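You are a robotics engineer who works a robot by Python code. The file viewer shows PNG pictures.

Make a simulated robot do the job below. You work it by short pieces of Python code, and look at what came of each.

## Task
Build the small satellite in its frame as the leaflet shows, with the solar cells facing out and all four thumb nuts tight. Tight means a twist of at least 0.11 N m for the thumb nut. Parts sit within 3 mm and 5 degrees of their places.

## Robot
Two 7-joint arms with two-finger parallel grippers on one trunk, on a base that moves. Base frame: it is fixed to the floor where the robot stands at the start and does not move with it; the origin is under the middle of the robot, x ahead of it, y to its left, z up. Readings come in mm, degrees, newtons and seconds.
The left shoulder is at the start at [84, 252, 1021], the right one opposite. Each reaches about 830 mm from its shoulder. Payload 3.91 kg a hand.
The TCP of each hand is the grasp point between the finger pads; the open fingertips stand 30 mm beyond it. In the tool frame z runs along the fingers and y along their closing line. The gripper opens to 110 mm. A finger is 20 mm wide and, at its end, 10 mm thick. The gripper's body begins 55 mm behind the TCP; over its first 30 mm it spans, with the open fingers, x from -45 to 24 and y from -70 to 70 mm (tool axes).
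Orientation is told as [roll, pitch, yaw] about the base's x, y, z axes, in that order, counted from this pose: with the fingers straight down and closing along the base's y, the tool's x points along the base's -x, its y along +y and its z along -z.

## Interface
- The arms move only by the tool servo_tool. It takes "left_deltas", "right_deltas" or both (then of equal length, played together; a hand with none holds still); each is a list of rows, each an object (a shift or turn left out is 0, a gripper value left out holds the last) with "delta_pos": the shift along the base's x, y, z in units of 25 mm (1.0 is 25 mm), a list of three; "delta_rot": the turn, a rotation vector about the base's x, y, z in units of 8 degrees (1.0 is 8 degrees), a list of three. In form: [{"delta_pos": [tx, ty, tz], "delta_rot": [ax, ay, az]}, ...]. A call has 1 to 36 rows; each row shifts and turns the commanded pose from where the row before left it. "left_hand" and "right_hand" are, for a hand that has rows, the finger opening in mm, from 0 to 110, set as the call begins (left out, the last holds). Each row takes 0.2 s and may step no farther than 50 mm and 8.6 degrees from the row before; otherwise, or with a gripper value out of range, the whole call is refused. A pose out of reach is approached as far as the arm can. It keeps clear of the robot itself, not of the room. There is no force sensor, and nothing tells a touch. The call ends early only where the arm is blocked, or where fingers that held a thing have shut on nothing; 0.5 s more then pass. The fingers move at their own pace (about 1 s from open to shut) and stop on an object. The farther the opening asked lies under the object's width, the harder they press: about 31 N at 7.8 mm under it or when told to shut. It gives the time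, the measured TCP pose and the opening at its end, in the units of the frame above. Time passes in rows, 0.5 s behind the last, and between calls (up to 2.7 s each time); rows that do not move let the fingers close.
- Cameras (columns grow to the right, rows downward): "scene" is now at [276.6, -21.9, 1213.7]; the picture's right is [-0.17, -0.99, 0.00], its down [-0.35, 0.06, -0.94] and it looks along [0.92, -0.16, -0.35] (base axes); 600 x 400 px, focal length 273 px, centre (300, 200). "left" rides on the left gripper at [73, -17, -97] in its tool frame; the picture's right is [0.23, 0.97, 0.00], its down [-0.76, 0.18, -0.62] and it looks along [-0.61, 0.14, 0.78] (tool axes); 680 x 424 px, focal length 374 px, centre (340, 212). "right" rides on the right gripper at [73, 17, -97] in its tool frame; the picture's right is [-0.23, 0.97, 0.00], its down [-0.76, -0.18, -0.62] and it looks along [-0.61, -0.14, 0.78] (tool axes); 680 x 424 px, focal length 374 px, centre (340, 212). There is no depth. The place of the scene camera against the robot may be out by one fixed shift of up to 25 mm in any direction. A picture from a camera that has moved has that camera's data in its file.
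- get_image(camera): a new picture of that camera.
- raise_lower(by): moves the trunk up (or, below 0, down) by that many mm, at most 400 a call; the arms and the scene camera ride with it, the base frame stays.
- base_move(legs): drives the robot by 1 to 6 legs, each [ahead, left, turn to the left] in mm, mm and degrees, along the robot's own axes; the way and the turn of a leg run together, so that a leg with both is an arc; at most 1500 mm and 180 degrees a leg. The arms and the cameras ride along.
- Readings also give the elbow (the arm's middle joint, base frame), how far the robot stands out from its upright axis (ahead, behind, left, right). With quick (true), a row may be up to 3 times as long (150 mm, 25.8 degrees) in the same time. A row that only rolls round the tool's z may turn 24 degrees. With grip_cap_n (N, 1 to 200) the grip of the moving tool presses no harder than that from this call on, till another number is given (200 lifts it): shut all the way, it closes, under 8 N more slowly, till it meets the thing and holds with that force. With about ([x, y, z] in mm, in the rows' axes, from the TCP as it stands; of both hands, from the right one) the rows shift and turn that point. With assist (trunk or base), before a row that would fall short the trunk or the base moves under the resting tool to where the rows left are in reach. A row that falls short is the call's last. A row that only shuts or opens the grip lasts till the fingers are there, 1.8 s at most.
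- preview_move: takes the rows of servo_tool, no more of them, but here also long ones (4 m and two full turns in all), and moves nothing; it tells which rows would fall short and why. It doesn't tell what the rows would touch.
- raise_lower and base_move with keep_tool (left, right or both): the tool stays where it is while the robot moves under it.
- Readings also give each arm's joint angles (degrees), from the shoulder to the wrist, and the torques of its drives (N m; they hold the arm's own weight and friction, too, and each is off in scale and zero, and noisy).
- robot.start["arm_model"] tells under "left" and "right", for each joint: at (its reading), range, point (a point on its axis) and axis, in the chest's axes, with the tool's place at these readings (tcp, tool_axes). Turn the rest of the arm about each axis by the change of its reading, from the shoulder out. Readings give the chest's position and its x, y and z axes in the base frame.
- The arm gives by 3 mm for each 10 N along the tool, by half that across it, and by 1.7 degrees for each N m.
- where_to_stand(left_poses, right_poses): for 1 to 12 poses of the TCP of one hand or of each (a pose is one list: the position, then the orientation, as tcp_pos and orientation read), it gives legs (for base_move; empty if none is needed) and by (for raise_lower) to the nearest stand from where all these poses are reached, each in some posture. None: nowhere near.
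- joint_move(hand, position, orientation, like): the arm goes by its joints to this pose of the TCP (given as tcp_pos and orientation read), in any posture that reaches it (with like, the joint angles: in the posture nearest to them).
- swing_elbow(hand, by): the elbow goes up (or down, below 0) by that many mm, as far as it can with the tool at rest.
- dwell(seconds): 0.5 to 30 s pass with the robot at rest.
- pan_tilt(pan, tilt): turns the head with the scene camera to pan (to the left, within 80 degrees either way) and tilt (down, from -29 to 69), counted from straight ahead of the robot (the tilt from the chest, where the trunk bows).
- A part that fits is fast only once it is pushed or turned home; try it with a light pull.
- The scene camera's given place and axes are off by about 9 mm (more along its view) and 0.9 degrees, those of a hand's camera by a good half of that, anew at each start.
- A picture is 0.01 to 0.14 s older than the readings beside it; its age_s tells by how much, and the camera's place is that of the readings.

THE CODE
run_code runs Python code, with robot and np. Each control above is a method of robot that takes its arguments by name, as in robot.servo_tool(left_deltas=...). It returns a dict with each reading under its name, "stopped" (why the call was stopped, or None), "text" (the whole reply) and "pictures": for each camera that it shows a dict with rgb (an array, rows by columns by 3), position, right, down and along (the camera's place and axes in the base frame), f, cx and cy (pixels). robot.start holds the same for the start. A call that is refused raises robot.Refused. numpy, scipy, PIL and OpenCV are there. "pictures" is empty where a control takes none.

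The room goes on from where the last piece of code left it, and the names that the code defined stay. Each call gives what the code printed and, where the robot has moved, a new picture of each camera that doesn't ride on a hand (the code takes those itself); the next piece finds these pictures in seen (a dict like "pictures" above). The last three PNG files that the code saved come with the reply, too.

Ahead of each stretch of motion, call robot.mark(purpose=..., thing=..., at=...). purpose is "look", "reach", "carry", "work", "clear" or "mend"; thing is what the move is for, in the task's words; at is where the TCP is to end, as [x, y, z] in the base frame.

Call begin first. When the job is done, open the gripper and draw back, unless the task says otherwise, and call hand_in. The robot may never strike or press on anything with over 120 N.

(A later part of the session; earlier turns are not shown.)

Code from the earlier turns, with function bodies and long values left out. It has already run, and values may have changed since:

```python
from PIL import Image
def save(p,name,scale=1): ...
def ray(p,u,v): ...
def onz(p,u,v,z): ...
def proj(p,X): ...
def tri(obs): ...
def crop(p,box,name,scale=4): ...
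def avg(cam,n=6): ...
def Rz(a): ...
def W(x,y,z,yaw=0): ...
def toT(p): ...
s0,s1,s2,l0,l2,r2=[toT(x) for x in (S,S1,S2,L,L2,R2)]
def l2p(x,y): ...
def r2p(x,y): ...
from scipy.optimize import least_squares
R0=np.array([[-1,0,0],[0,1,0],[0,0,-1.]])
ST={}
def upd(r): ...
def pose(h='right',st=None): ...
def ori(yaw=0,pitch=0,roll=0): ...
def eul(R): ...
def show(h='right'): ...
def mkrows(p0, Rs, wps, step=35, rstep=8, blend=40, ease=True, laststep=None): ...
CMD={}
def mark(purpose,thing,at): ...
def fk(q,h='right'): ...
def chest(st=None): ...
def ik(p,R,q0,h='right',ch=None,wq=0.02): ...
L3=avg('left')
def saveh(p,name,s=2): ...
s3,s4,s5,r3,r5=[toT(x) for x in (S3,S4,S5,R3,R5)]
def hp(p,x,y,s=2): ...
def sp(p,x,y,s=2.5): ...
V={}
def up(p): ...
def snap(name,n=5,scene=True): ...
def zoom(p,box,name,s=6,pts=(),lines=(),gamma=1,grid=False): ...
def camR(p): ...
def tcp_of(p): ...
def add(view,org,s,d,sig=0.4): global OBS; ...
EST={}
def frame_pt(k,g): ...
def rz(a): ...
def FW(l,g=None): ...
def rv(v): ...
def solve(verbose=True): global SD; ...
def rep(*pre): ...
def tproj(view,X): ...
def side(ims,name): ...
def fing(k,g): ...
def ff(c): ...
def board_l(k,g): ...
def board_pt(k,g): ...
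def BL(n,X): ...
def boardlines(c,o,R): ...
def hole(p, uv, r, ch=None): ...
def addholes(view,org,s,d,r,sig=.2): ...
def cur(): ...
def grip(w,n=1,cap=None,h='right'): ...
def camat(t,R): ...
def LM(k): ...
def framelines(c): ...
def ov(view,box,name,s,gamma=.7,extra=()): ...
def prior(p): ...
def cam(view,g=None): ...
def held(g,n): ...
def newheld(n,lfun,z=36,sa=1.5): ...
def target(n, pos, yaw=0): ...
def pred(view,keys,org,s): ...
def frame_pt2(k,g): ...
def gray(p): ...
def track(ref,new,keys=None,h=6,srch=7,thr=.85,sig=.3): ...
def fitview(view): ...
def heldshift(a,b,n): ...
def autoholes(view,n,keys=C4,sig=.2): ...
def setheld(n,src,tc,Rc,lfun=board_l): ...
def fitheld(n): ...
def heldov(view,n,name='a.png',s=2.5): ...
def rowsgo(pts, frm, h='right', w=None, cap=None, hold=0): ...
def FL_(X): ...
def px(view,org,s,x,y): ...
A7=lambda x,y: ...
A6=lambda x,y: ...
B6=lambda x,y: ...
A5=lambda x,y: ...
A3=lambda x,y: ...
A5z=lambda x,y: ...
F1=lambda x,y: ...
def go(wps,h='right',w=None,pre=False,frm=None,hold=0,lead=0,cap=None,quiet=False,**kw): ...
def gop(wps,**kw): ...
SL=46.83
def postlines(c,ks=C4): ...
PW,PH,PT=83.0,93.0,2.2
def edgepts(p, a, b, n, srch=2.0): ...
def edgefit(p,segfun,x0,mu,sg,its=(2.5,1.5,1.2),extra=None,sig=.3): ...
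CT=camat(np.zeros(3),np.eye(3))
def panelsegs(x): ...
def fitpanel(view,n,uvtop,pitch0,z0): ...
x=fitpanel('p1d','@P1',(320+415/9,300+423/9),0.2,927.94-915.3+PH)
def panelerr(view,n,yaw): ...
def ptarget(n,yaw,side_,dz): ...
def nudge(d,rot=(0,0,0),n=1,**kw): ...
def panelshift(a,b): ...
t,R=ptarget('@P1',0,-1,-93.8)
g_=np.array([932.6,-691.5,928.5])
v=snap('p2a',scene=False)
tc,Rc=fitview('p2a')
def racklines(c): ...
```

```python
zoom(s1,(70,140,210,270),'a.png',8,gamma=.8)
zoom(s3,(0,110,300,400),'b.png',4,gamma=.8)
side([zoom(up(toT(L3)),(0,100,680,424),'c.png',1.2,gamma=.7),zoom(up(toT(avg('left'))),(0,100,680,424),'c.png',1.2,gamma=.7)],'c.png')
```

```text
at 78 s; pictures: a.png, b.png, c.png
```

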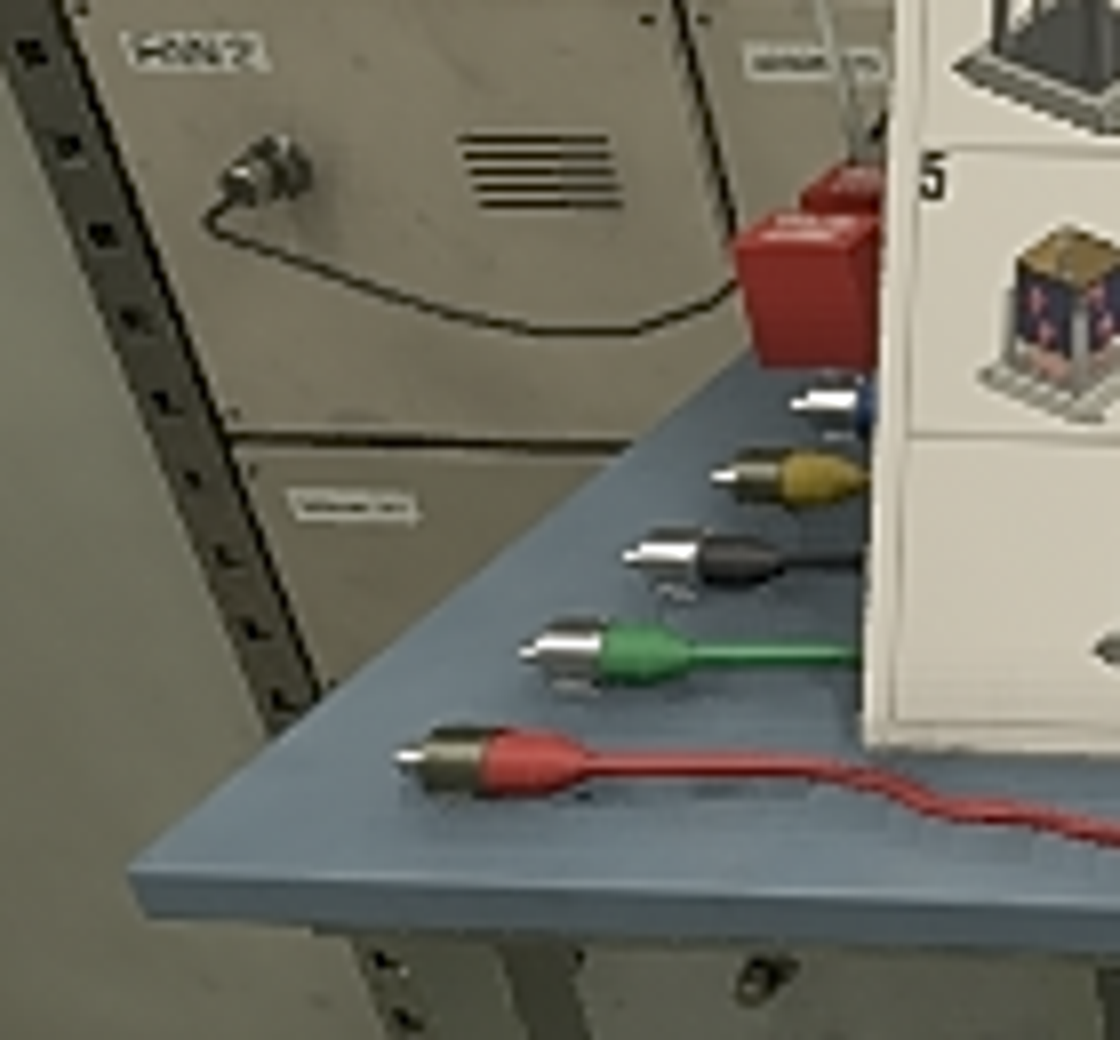

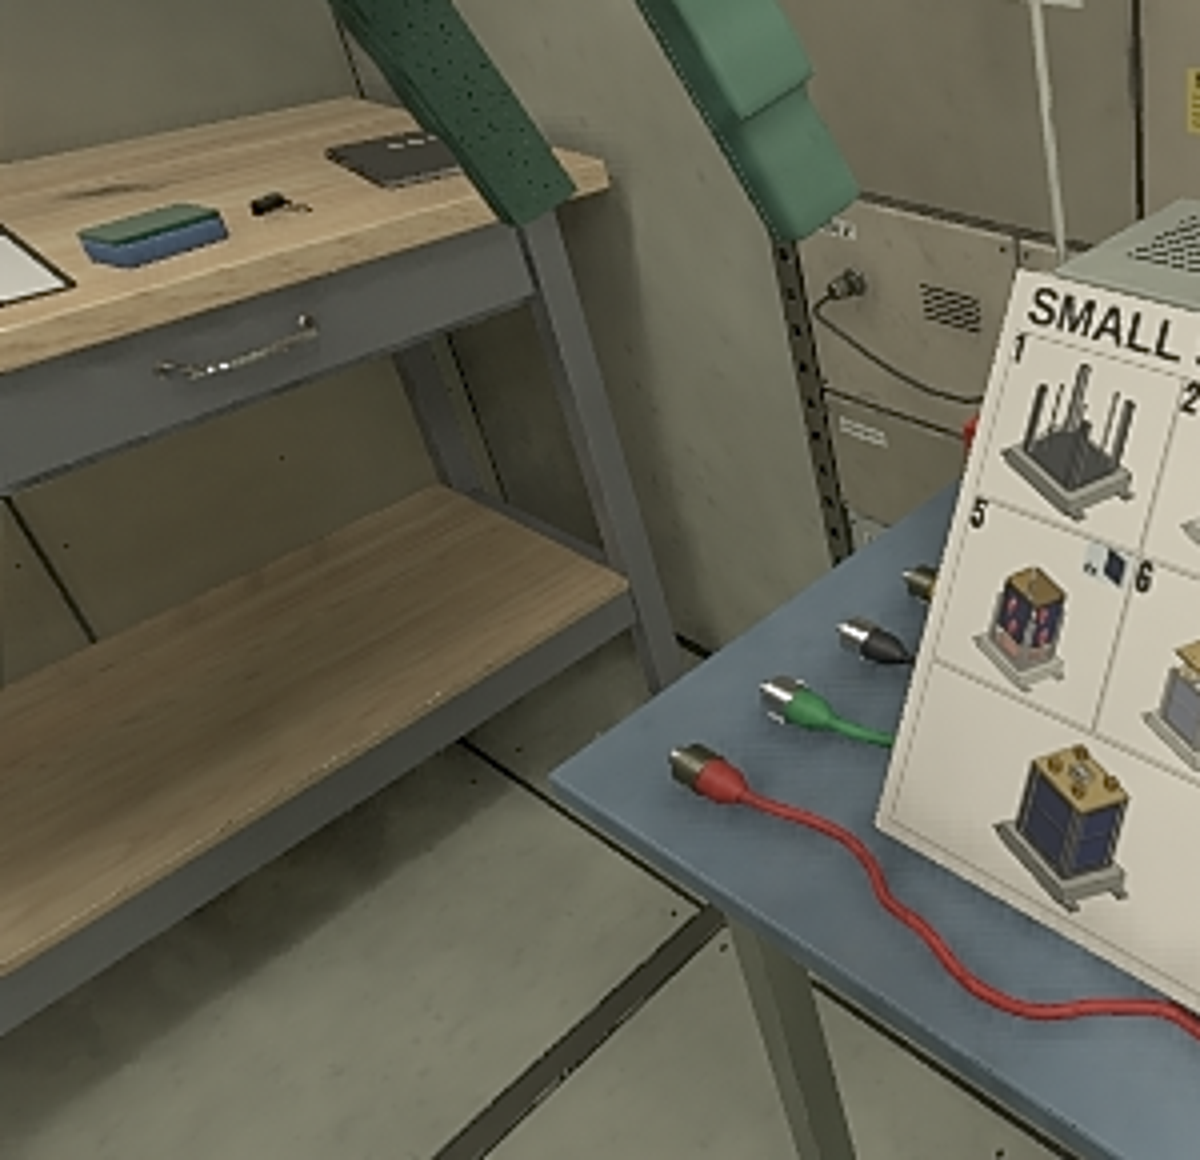

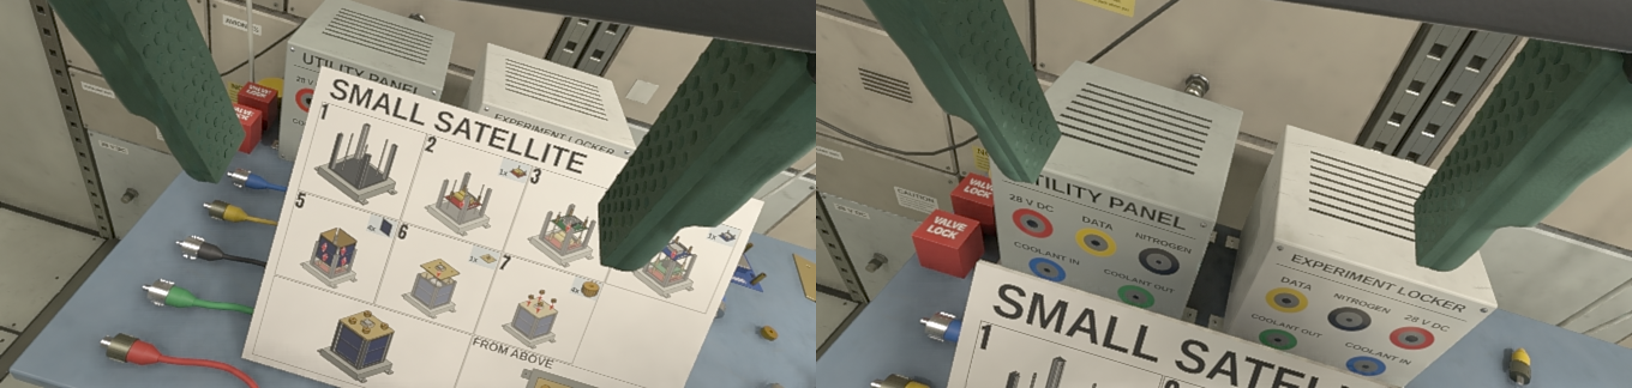

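```python
go([(g_+[0,0,22],ori(-90.35)),(g_,None)],frm=(tc,Rc),step=14,blend=8)
v=snap('p2b',scene=False);track('p1a','p2b',keys=['nutC','tabc'],thr=.7);tc,Rc=fitview('p2b');print(tc,eul(Rc));gp=(tc,Rc)
grip(0)
EST.update({'@P2.x':-704.1-tc[1],'@P2.y':0,'@P2.z':tc[2]-915.3+PH,'@P2.a':0.04,'@P2.b':-eul(Rc)[1],'@P2.c':-.06})
t,R=ptarget('@P2',90,-1,6);print(t,eul(R))
mark('carry','second solar panel',t-[0,0,100])
if ST['right_width']>0.5:
    gop([(np.r_[tc[:2],1040],None),((934,-650,1064),ori(-30)),(np.r_[t[:2],1064],R),(t,None)],frm=(tc,Rc),step=30,blend=14,rstep=8.4)
v=snap('p2d');print(prior(v)[0]);zoom(v,(0,100,680,424),'a.png',2.3,gamma=.8,lines=postlines(cam('p2d')));zoom(v,(320,300,385,424),'b.png',9,gamma=.7)
```

```text
t 79.1 right [ 931.15 -692.17  928.3 ] [  0.    0.1 -90.2] w 16.3 stopped None
   q [101.9, 89.2, -72.0, 103.3, 90.1, -91.0, 104.3] tau [9.04, 3.74, 8.14, -0.11, 0.03, -0.07, -0.04] elbow [ 627. -739. 1114.] chest [ 574. -152. 1123.]
tracked ['nutC', 'tabc']
p2b n 2 med 0.12 d [ 0.32  0.38 -0.32  0.04 -0.05  0.06] dropped []
[ 932.08 -691.31  927.98] [  0.14   0.19 -90.12]
t 79.6 right [ 931.37 -692.18  928.4 ] [  0.    0.1 -90.2] w 1.3 stopped None
   q [101.9, 89.2, -72.0, 103.2, 90.1, -91.0, 104.3] tau [8.64, 4.77, 7.85, 0.27, 0.05, -0.01, 0.01] elbow [ 627. -739. 1114.] chest [ 574. -152. 1123.]
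[ 930.15 -541.47 1048.78] [-0.04  0.19 89.83]
27 every row is in reach
t 85.4 right [ 929.71 -540.38 1049.7 ] [-0.3  0.1 89.9] w 1.3 stopped None
   q [112.1, 74.0, -58.3, 117.3, 100.1, -112.9, -45.0] tau [11.17, 1.82, 6.91, -0.4, -0.05, 0.04, 0.05] elbow [ 709. -718. 1116.] chest [ 575. -154. 1122.]
[ 929.36 -540.8  1050.07]
at 85 s; pictures: scene, a.png, b.png
```

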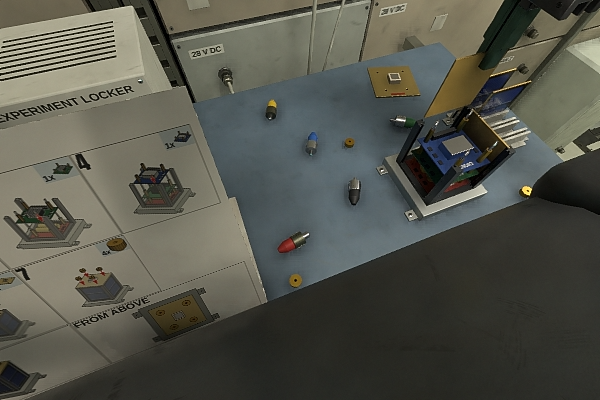

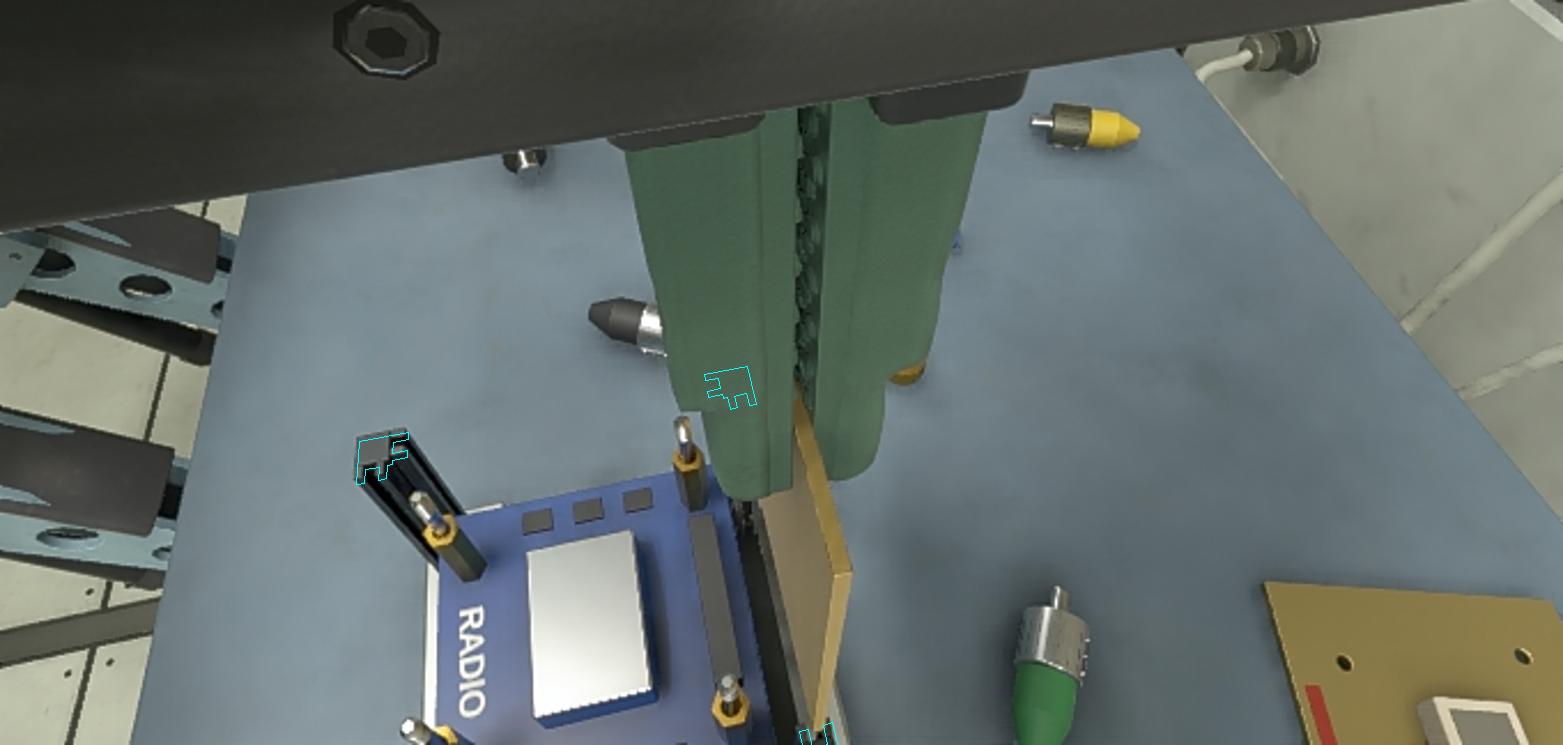

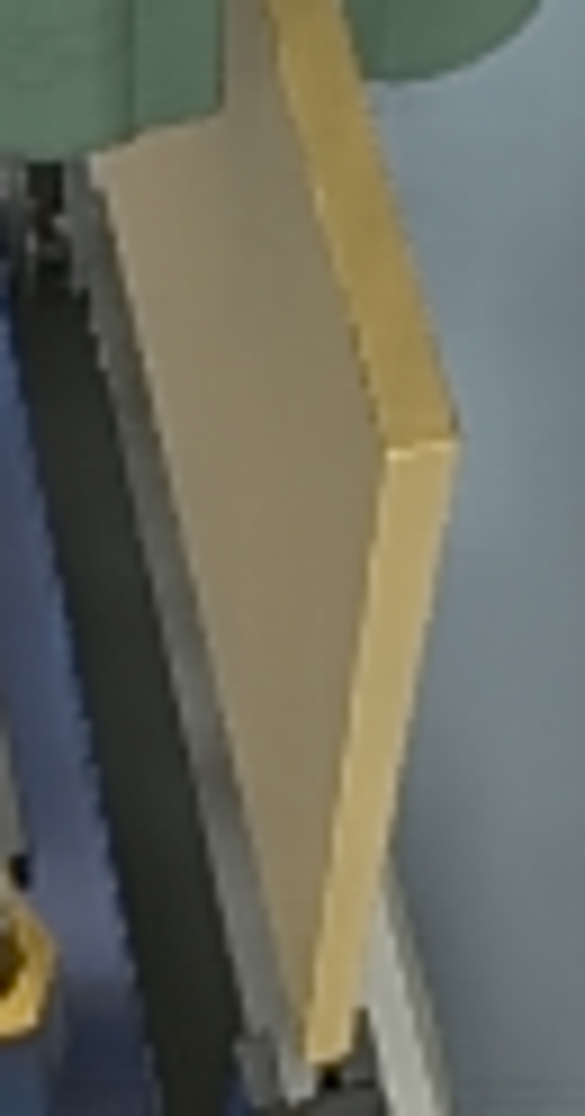

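```python
x=fitpanel('p2d','@P2',(320+422/9,300+449/9),EST['@P2.b'],EST['@P2.z'])
def tiles(view,keys,name,h=16,s=12,gamma=.7,mark_=False):
    c=cam(view);ims=[];orgs={}
    for i,k in enumerate(keys):
        u=proj(c,LM(k) if isinstance(k,str) else k); o=np.clip(np.round(u-h),0,[680-2*h,424-2*h]).astype(int); orgs[i]=o
        ims.append(zoom(V[view],(o[0],o[1],o[0]+2*h,o[1]+2*h),name,s,gamma=gamma,pts=[u] if mark_ else ()))
    nc=min(len(ims),max(1,1560//(2*h*s))); W_=2*h*s
    im=Image.new('RGB',(nc*W_,W_*((len(ims)+nc-1)//nc)))
    for i,t_ in enumerate(ims): im.paste(t_,((i%nc)*W_,(i//nc)*W_))
    im.save(name)
    def conv(x_,y_):
        i=int(x_//W_)+nc*int(y_//W_); return orgs[i]+np.array([x_%W_,y_%W_])/s
    return conv
cv=tiles('p2d',['F.piFL','F.rtFL','F.rtBL','F.rtBR','F.rtFR','F.pyBR'],'a.png',h=18,s=14)
```

```text
edge n/mean/sd [(15, 0.06, 0.11), (13, -0.07, 0.14), (13, 0.04, 0.33), (13, 0.06, 0.15), (22, 0.05, 0.06), (2, 0.02, 0.06), (2, 0.02, 0.0)]
@P2 [-12.93   0.04 105.63   0.06   0.01   0.06  93.02   2.31] [0.12 0.06 0.59 0.05 0.11 0.07 0.49 0.03]
at 85 s; pictures: a.png
```

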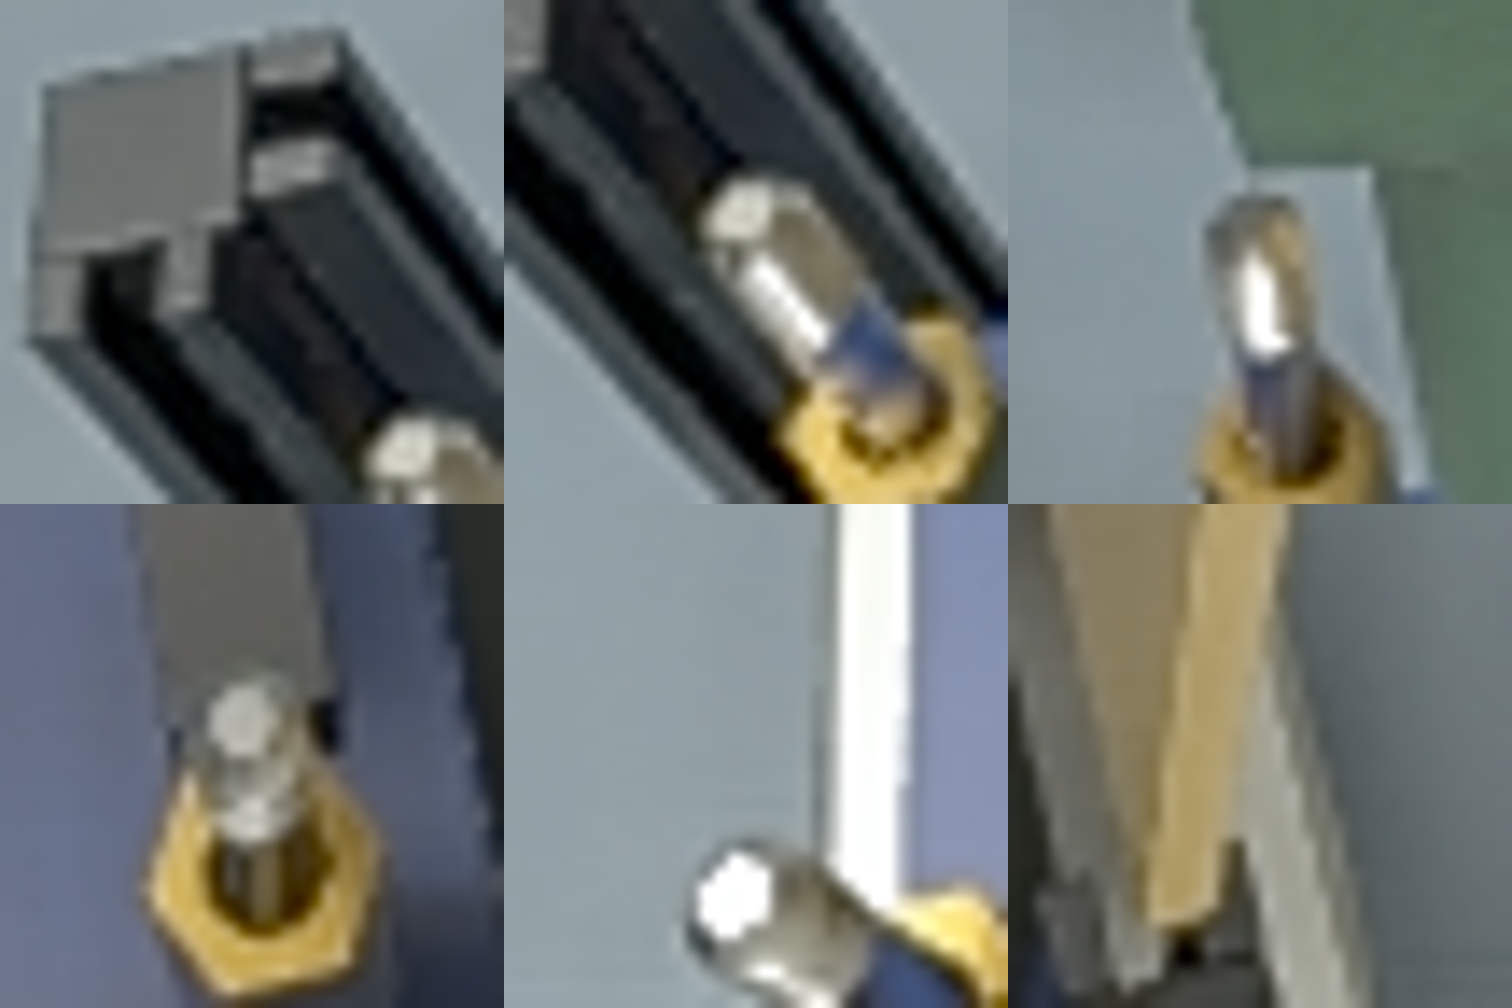

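```python
add('p2d',(0,0),1,{k:cv(*u) for k,u in {'F.poFL':(42,88),'F.pxFL':(342,28),'F.pyFL':(25,343),'F.piFL':(240,215),'F.rtFL':(738,212),'F.rtBR':(242,718),'F.rtFR':(734,895),'F.pyBR':(1245,836),'F.rtBL':(1253,214)}.items()},.3)
tc,Rc=fitview('p2d');print(panelerr('p2d','@P2',90))
c=cam('p2d')
for k,u in {'lidFL':(1265,583),'lidh1':(1344.5,662.5),'lidh2':(1523,656)}.items():
    X=onz(c,u[0]/2.3,100+u[1]/2.3,EST['Z']+2); EST.update({'%s:%d'%(k,i):X[i] for i in range(3)}); add('p2d',(0,100),2.3,{k:u}); print(k,X)
t,R=ptarget('@P2',90,-1,1.6);print(t-tc,eul(R)-eul(Rc))
go([(t,R)],frm=(tc,Rc),step=5)
v=snap('p2e',scene=False);track('p2d','p2e',h=5);tc,Rc=fitview('p2e');print(panelerr('p2e','@P2',90))
zoom(v,(335,384,375,424),'a.png',20,gamma=.7,lines=postlines(cam('p2e')))
```

```text
p2d n 9 med 0.13 d [ 0.29 -1.12 -0.82 -0.01 -0.01 -0.06] dropped []
[[-41.76 -46.98 125.18]
 [ 41.24 -46.87 125.02]
 [ -0.08 -46.41 218.1 ]]
lidFL [1109.77 -541.59  820.5 ]
lidh1 [1121.05 -571.78  820.5 ]
lidh2 [1182.42 -584.02  820.5 ]
[ 0.47 -0.04 -4.97] [ 0.32 -0.11 -0.07]
t 85.9 right [ 930.69 -541.1  1044.3 ] [ 0.2 -0.1 89.8] w 1.3 stopped None
   q [111.4, 74.0, -58.6, 117.0, 99.8, -112.5, -45.4] tau [11.31, 1.91, 7.07, -0.66, -0.05, 0.04, -0.02] elbow [ 711. -716. 1114.] chest [ 575. -154. 1122.]
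tracked ['F.poFL', 'F.pxFL', 'F.pyFL', 'F.piFL', 'F.rtFL', 'F.rtBR', 'F.rtFR', 'F.pyBR', 'lidFL', 'lidh1', 'lidh2']
p2e n 11 med 0.07 d [ 0.66 -1.07 -0.29 -0.04 -0.05 -0.02] dropped []
[[-41.83 -47.1  119.55]
 [ 41.17 -47.04 119.65]
 [ -0.44 -47.39 212.6 ]]
at 86 s; pictures: scene, a.png
```

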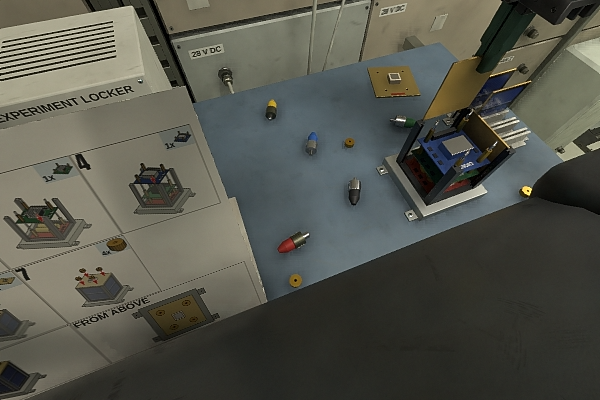

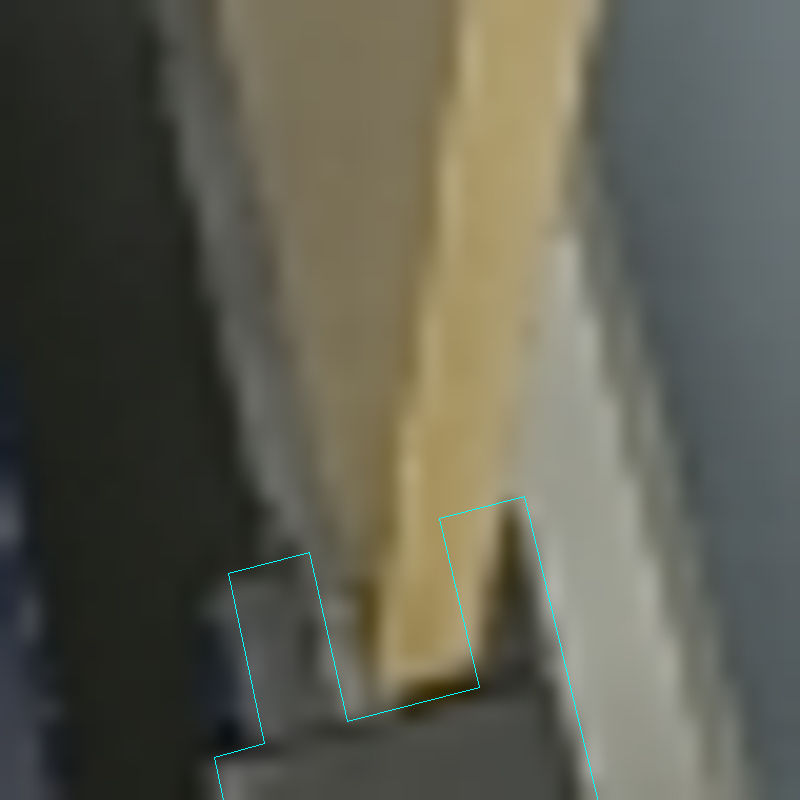

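```python
def insert(n,ref,prev,new,yaw,gain=.9):
    e=panelerr(prev,n,yaw); d=rz(yaw)@[(-41.6-e[0,0])*gain,(-SL-e[:2,1].mean())*gain,0]; h=e[:2,2].min()-EST['F.poz']
    rowsgo([(d+[0,0,-max(.3,h-.4)],None),(d+[0,0,-h-1.2],None),(d+[0,0,-h-4],None)],(np.zeros(3),np.eye(3)))
    v=snap(new,scene=False);track(ref,new,h=5);tc,Rc=fitview(new);e=panelerr(new,n,yaw);ps=panelshift(ref,new);print(e,ps)
    return (e[:2,2].max()<EST['F.poz']-3.0 and np.abs(ps).max()<.5),tc,Rc
ok,tc,Rc=insert('@P2','p2d','p2e','p2f',90);v=V['p2f'];last='p2f'
if ok:
    t,R=ptarget('@P2',90,-1,-93.6)
    go([(t,R)],frm=(tc,Rc),step=11)
    v=snap('p2h');last='p2h';print(panelerr('p2h','@P2',90))
zoom(v,(0,100,680,424),'a.png',2.3,gamma=.8,lines=postlines(cam(last)))
```

```text
t 86.9 right [ 929.52 -541.85 1039.9 ] [ 0.1 -0.1 89.8] w 1.3 stopped None
   q [110.7, 74.5, -58.8, 117.6, 99.4, -111.6, -45.4] tau [11.51, 1.35, 7.13, -0.83, -0.03, -0.09, -0.03] elbow [ 707. -720. 1110.] chest [ 575. -154. 1122.]
tracked ['F.poFL', 'F.pxFL', 'F.pyFL', 'F.piFL', 'F.rtFL', 'F.rtBR', 'F.rtFR', 'F.pyBR', 'lidFL', 'lidh1']
p2f n 10 med 0.17 d [ 0.61 -0.63 -0.79  0.03  0.08 -0.05] dropped []
[[-41.71 -46.46 114.49]
 [ 41.29 -46.39 114.57]
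 [ -0.31 -46.73 207.53]] [0.02, 0.02]
t 89.4 right [ 929.48 -541.04  949.8 ] [ 0.1 -0.1 89.8] w 1.3 stopped None
   q [99.4, 77.9, -63.2, 121.4, 90.7, -98.7, -47.2] tau [10.46, 4.04, 7.3, 0.37, -0.04, 0.03, 0.0] elbow [ 685. -725. 1092.] chest [ 575. -154. 1122.]
[[-40.54 -46.25  25.61]
 [ 42.46 -46.17  25.72]
 [  0.83 -46.5  118.67]]
at 89 s; pictures: scene, a.png
```

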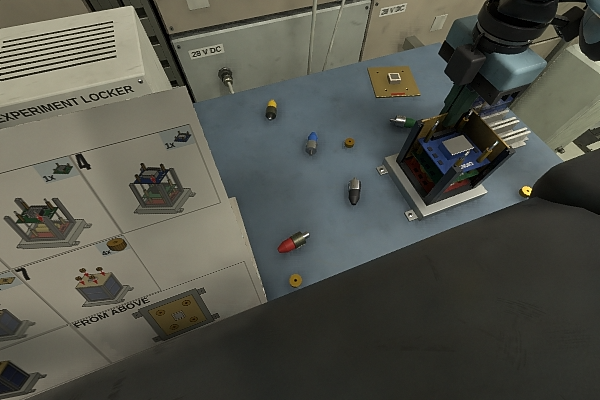

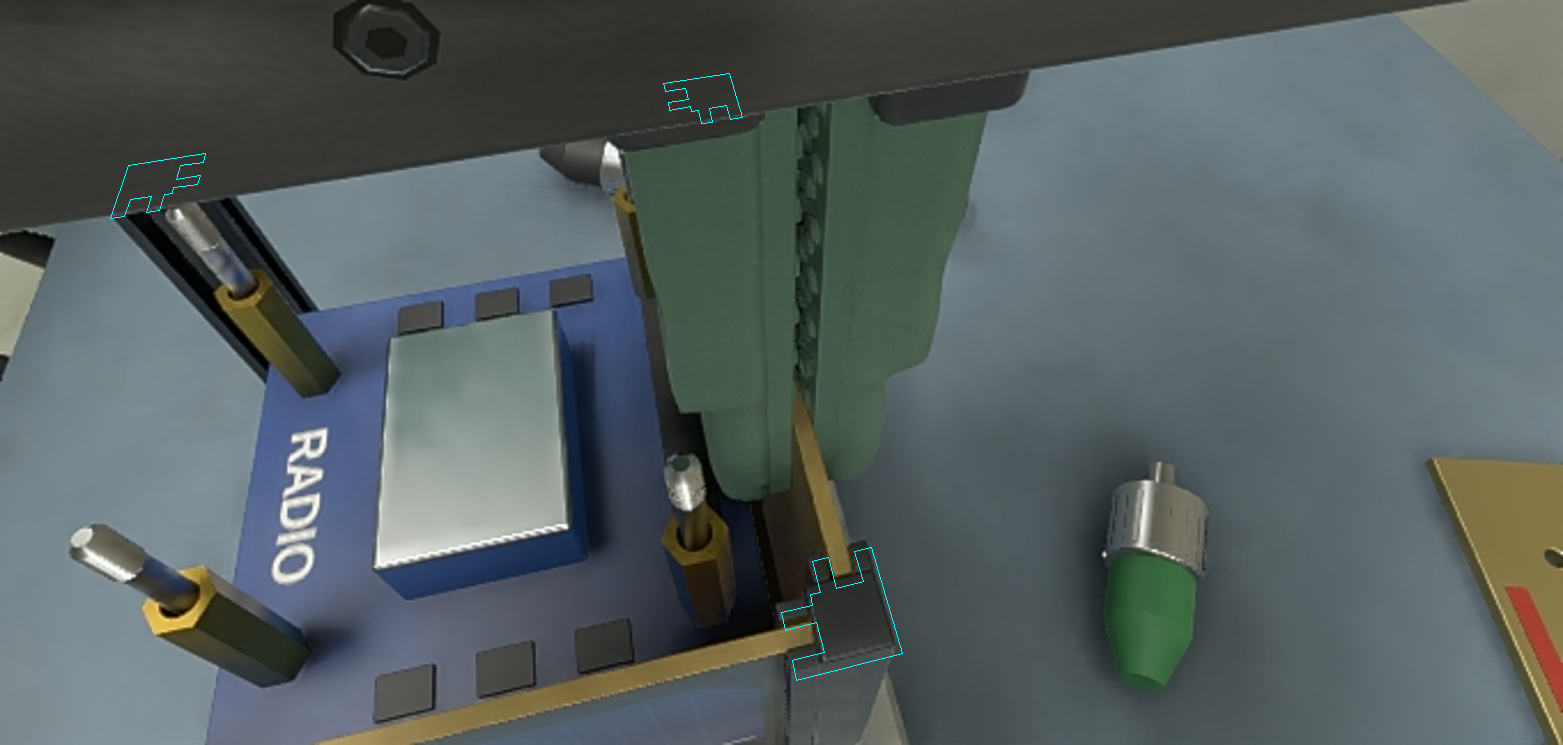

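```python
Rg=ori(89.65,5);g_=np.array([962.55,-704.3-7,906.5])-Rg@[0,0,22]
mark('reach','third solar panel',g_)
gop([(np.r_[t[:2],998],None),((950,-650,996),ori(89.65,3)),(g_+[0,0,36],Rg)],frm=CMD['right'],step=30,blend=18,lead=1,w=16)
v=snap('p3a');tc,Rc=cam('p3a')['tcp'];print(tc,eul(Rc))
zoom(v,(0,100,680,424),'a.png',2.3,gamma=.8,lines=racklines(cam('p3a'))[1:]+postlines(cam('p3a')))
```

```text
10 every row is in reach
t 92.0 right [ 963.45 -708.74  965.7 ] [ 0.1  4.6 89.5] w 16.3 stopped None
   q [100.3, 82.7, -62.7, 96.2, 84.0, -100.3, -77.4] tau [10.14, 4.46, 7.72, 0.67, -0.18, 0.06, 0.02] elbow [ 659. -734. 1105.] chest [ 574. -153. 1124.]
[ 962.84 -708.69  965.19] [ 0.07  4.63 89.47]
at 92 s; pictures: scene, a.png
```

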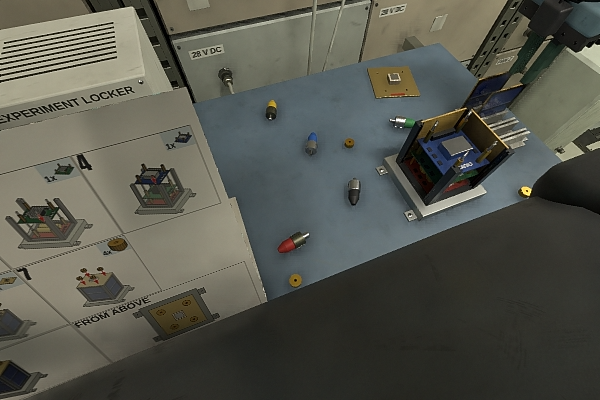

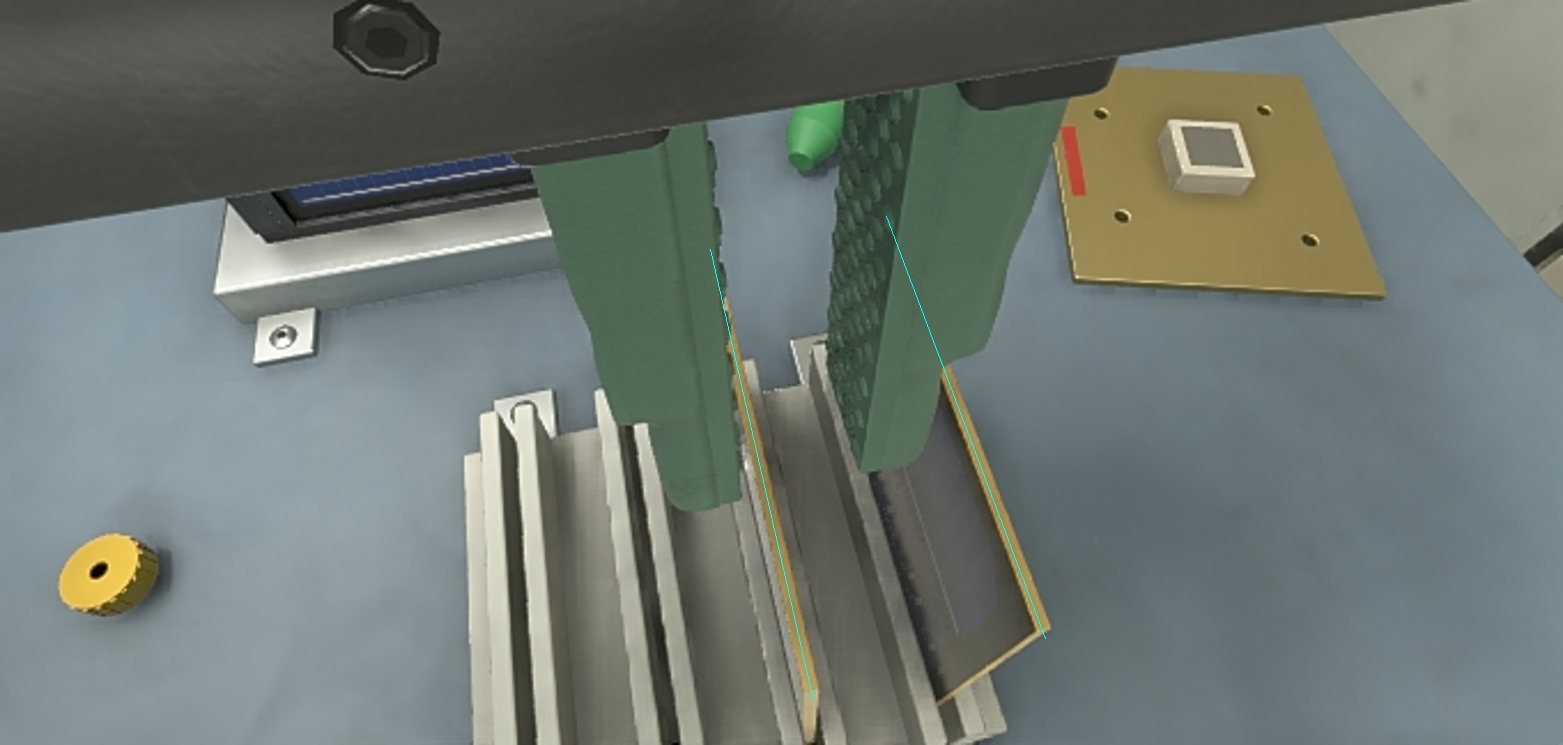

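```python
addholes('p3a',(0,100),2.3,{'nutC':(99,570)},3.6)
add('p3a',(0,100),2.3,{'F.scFR':(282,335),'F.baFR':(213,294),'F.eoFR':(253,365),'F.eiFR':(313,355),'rc':(464,456),'lidh1':(1102,113.5),'lidh2':(1264,110.5)},.5)
tc,Rc=fitview('p3a')
go([(g_+[0,0,22],Rg),(g_,None)],frm=(tc,Rc),step=14,blend=8)
v=snap('p3b',scene=False);track('p3a','p3b',thr=.8);tc,Rc=fitview('p3b');print(tc,g_,eul(Rc))
grip(0)
def setpanel(n,tc,Rc,yaw):
    o=Rc.T@(np.array([tc[0],-704.2,915.3-PH])-tc)
    EST.update({n+'.x':o[0],n+'.y':0.03,n+'.z':o[2],n+'.a':0.05,n+'.b':-eul(Rc)[1],n+'.c':0})
setpanel('@P3',tc,Rc,90)
t,R=ptarget('@P3',90,1,6);print(t,eul(R))
mark('carry','third solar panel',t-[0,0,100])
if ST['right_width']>0.5:
    gop([(np.r_[tc[:2],965],None),((905,-640,1062),R),(np.r_[t[:2],1062],R),(t,None)],frm=(tc,Rc),step=30,blend=14,rstep=8.4)
v=snap('p3d');print(prior(v)[0]);zoom(v,(0,100,680,424),'a.png',2.3,gamma=.8,lines=postlines(cam('p3d')));zoom(v,(320,300,385,424),'b.png',9,gamma=.7)
```

```text
nutC [-0.06  0.35] [5.79 9.21] | 
p3a n 8 med 0.38 d [ 0.5  -1.33 -1.41 -0.07  0.05 -0.02] dropped []
t 93.2 right [ 961.57 -708.24  930.1 ] [-0.1  5.2 89.8] w 16.3 stopped None
   q [96.4, 83.5, -64.5, 97.5, 82.8, -94.7, -76.7] tau [10.14, 5.85, 7.97, 0.4, -0.12, 0.09, -0.01] elbow [ 657. -732. 1100.] chest [ 574. -153. 1124.]
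tracked ['F.scFR', 'F.baFR', 'F.eoFR', 'F.eiFR', 'rc', 'lidh2']
p3b n 6 med 0.41 d [ 1.06 -1.02  0.32  0.    0.1  -0.13] dropped ['F.eiFR']
[ 962.3  -708.91  929.9 ] [ 962.56 -709.38  928.42] [-0.03  5.23 89.74]
t 93.7 right [ 961.62 -708.15  929.9 ] [-0.1  5.2 89.8] w 1.3 stopped None
   q [96.4, 83.5, -64.5, 97.5, 82.8, -94.7, -76.7] tau [10.37, 5.84, 8.17, 0.58, -0.09, -0.02, 0.0] elbow [ 657. -732. 1100.] chest [ 574. -153. 1124.]
[ 836.52 -533.36 1050.66] [-0.05  5.23 89.77]
12 every row is in reach
t 96.5 right [ 834.5  -533.39 1050.  ] [-0.2  5.3 89.8] w 1.3 stopped None
   q [124.9, 85.1, -67.9, 136.3, 108.1, -112.9, -36.1] tau [6.89, -0.67, 6.01, -2.02, 0.02, -0.04, -0.05] elbow [ 643. -735. 1129.] chest [ 574. -153. 1123.]
[ 834.27 -532.69 1050.29]
at 97 s; pictures: scene, a.png, b.png
```

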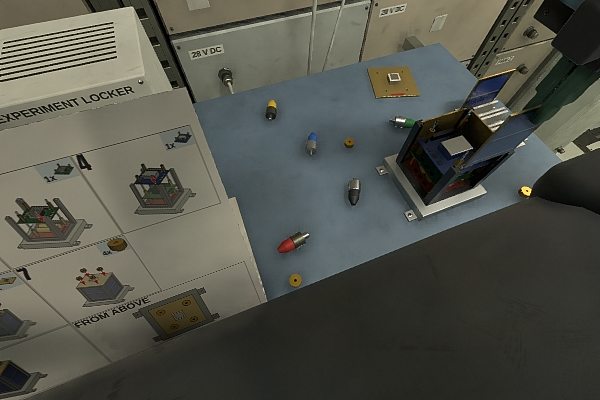

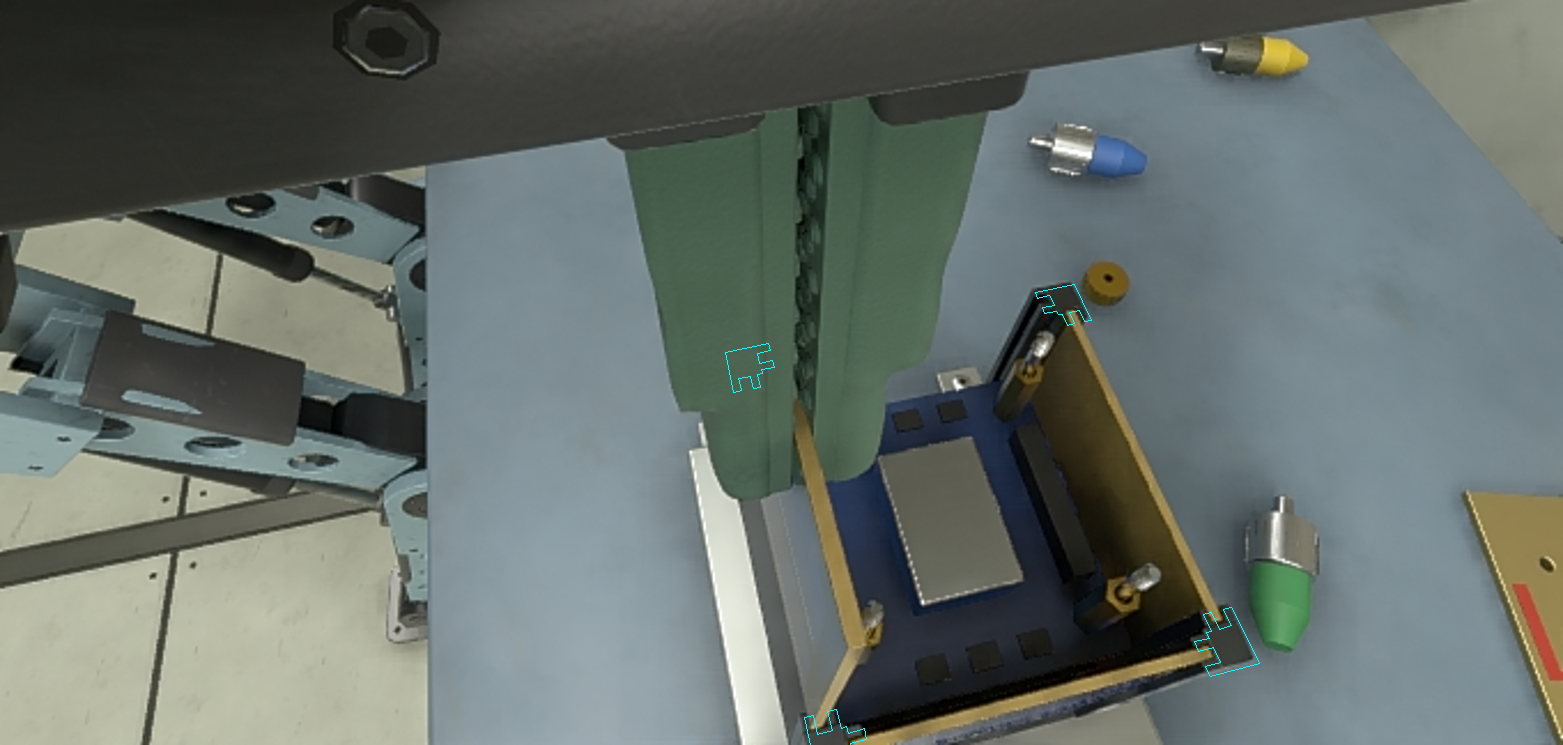

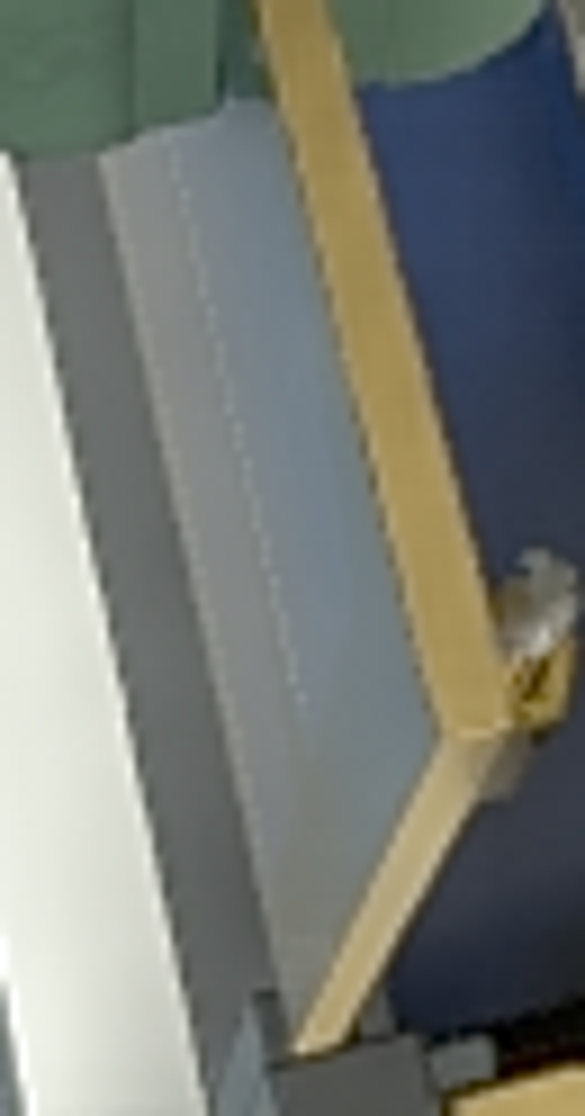

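```python
def panelsegs(x):
    o,Rh=x[:3],R0.T@rv(x[3:6]); w,h,t_=PW/2,x[6],x[7]/2
    fx=o[0]-12-np.radians(x[4])*PH
    S_=[[(-w,t_,h-4),(-w,t_,3)],[(-w,-t_,h-4),(-w,-t_,3)],[(-w+1,t_,h),(fx,t_,h)],[(-w+1,-t_,h),(fx,-t_,h)],[(-w+2,t_,0),(fx+30,t_,0)],[(-w,.3,h),(-w,-.3,h)],[(-w,.15,0),(-w,-.15,0)]]
    return [proj(CT,o+np.array(s)@Rh.T) for s in S_]
def fitpanel(view,n,uvtop):
    mu=np.array([EST[n+'.'+k] for k in 'xyzabc']+[PH,PT]); sg=np.array([3,.5,.6,.25,1,.12,.5,.1])
    mu[0]+=least_squares(lambda d:panelsegs(mu+np.r_[d,np.zeros(7)])[5].mean(0)-uvtop,[0.]).x[0]
    x,sd=edgefit(V[view],panelsegs,mu,mu,sg); print(n,mu,x,sd)
    EST.update(zip([n+'.'+k for k in 'xyzabc'],x[:6])); return x
x=fitpanel('p3d','@P3',(320+478/9,300+733/9))
cv=tiles('p3d',['F.piBL','F.rtBL','F.rtBR',FW([45,-45,EST['F.poz']]),'F.piFR','nutB'],'a.png',h=18,s=14,gamma=.55)
```

```text
edge n/mean/sd [(8, 0.16, 0.08), (9, -0.09, 0.12), (20, 0.04, 0.14), (20, 0.05, 0.26), (24, 0.04, 0.07), (2, 0.92, 0.06), (2, 0.11, 0.06)]
@P3 [-14.35   0.03 106.73   0.05  -5.23   0.    93.     2.2 ] [-14.24  -0.07 106.65   0.09  -5.13  -0.04  93.04   2.31] [0.12 0.06 0.59 0.05 0.08 0.07 0.49 0.03]
at 97 s; pictures: a.png
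```

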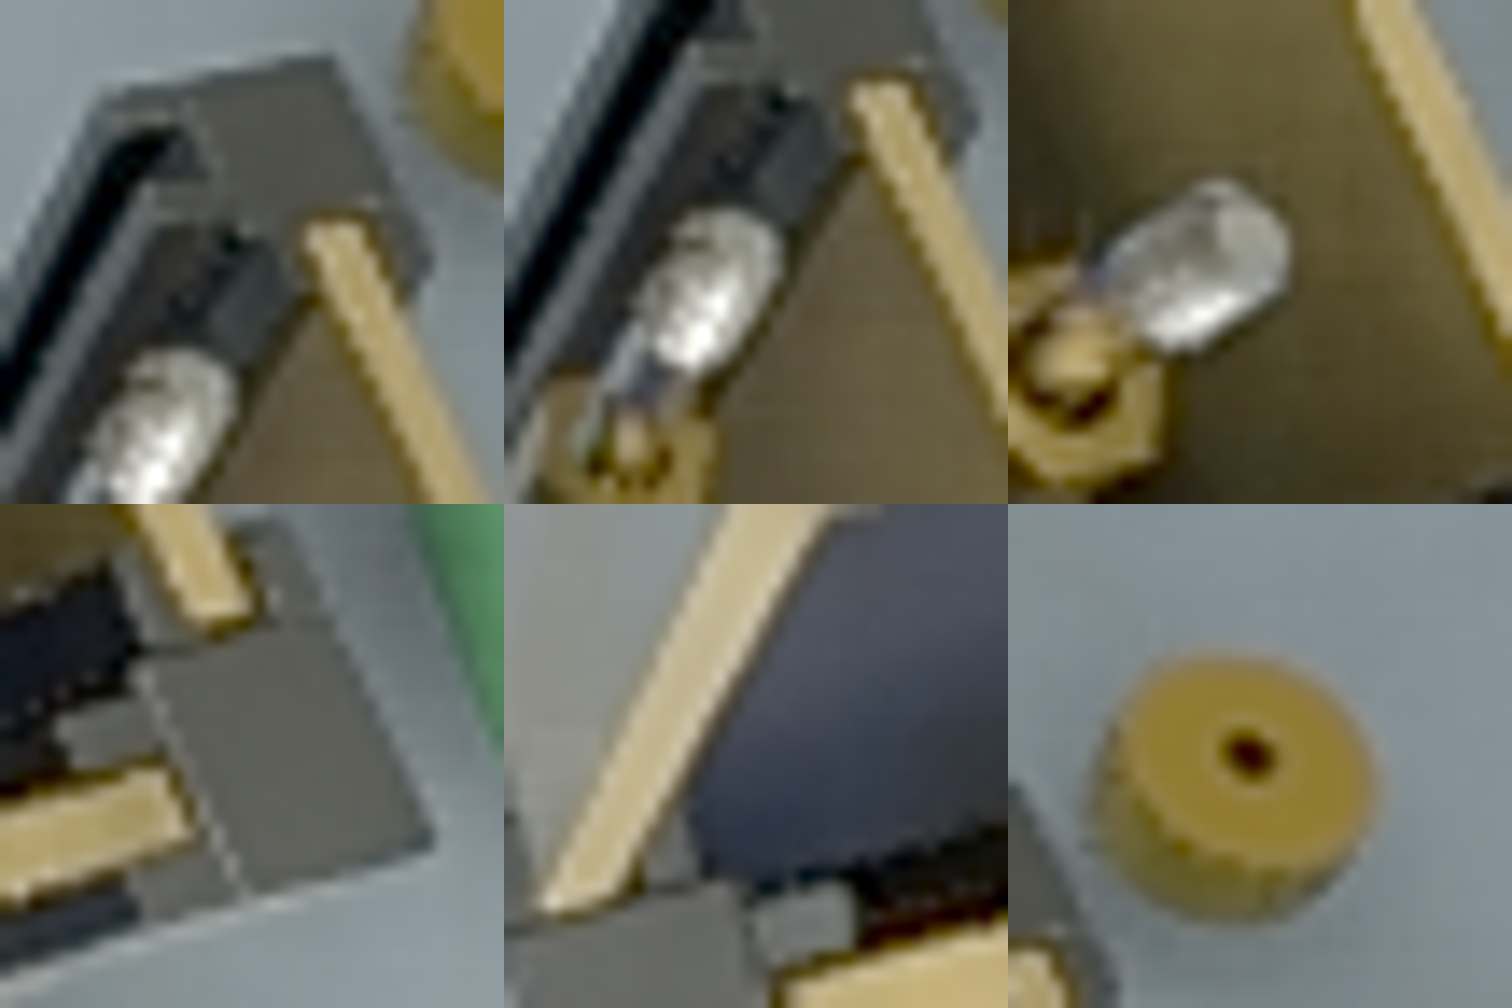

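```python
add('p3d',(0,0),1,{k:cv(*u) for k,u in {'F.poBL':(331,50),'F.pxBL':(101,95),'F.pyBL':(436,262),'F.rtBR':(1248,223),'F.poBR':(439,850),'F.piBR':(131,662),'F.pyBR':(284,516),'F.piFR':(730,878),'nutB':(1247,754)}.items()},.3)
add('p3d',(320,300),9,{'F.pyFR':(251,994)},.3)
track('p2d','p3d',keys=['lidFL','lidh1'],sig=.6)
tc,Rc=fitview('p3d');print(panelerr('p3d','@P3',90))
t,R=ptarget('@P3',90,1,1.8);print(t-tc,eul(R)-eul(Rc))
go([(t,R)],frm=(tc,Rc),step=5)
v=snap('p3e',scene=False);track('p3d','p3e',h=5);tc,Rc=fitview('p3e');print(panelerr('p3e','@P3',90))
zoom(v,(335,384,375,424),'a.png',20,gamma=.7,lines=postlines(cam('p3e')))
```

```text
tracked []
p3d n 10 med 0.17 d [ 0.53 -0.97 -0.42  0.02 -0.04  0.01] dropped []
[[-42.29  48.11 123.99]
 [ 40.71  48.12 123.75]
 [ -0.52  48.35 216.87]]
[ 1.56  0.37 -3.52] [ 0.15 -0.16  0.01]
t 97.0 right [ 838.25 -533.96 1047.  ] [-0.1  5.2 89.8] w 1.3 stopped None
   q [124.4, 85.0, -68.1, 136.1, 107.5, -112.5, -36.4] tau [7.14, -0.59, 5.95, -1.95, -0.11, -0.05, -0.04] elbow [ 649. -733. 1132.] chest [ 574. -153. 1123.]
tracked ['F.poBL', 'F.pxBL', 'F.pyBL', 'F.rtBR', 'F.poBR', 'F.piBR', 'F.pyBR', 'nutB']
p3e n 8 med 0.15 d [-0.69 -0.19  0.26  0.04 -0.01  0.05] dropped []
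[[-41.89  45.95 121.09]
 [ 41.11  45.97 121.03]
 [ -0.32  46.03 214.06]]
at 97 s; pictures: scene, a.png
```

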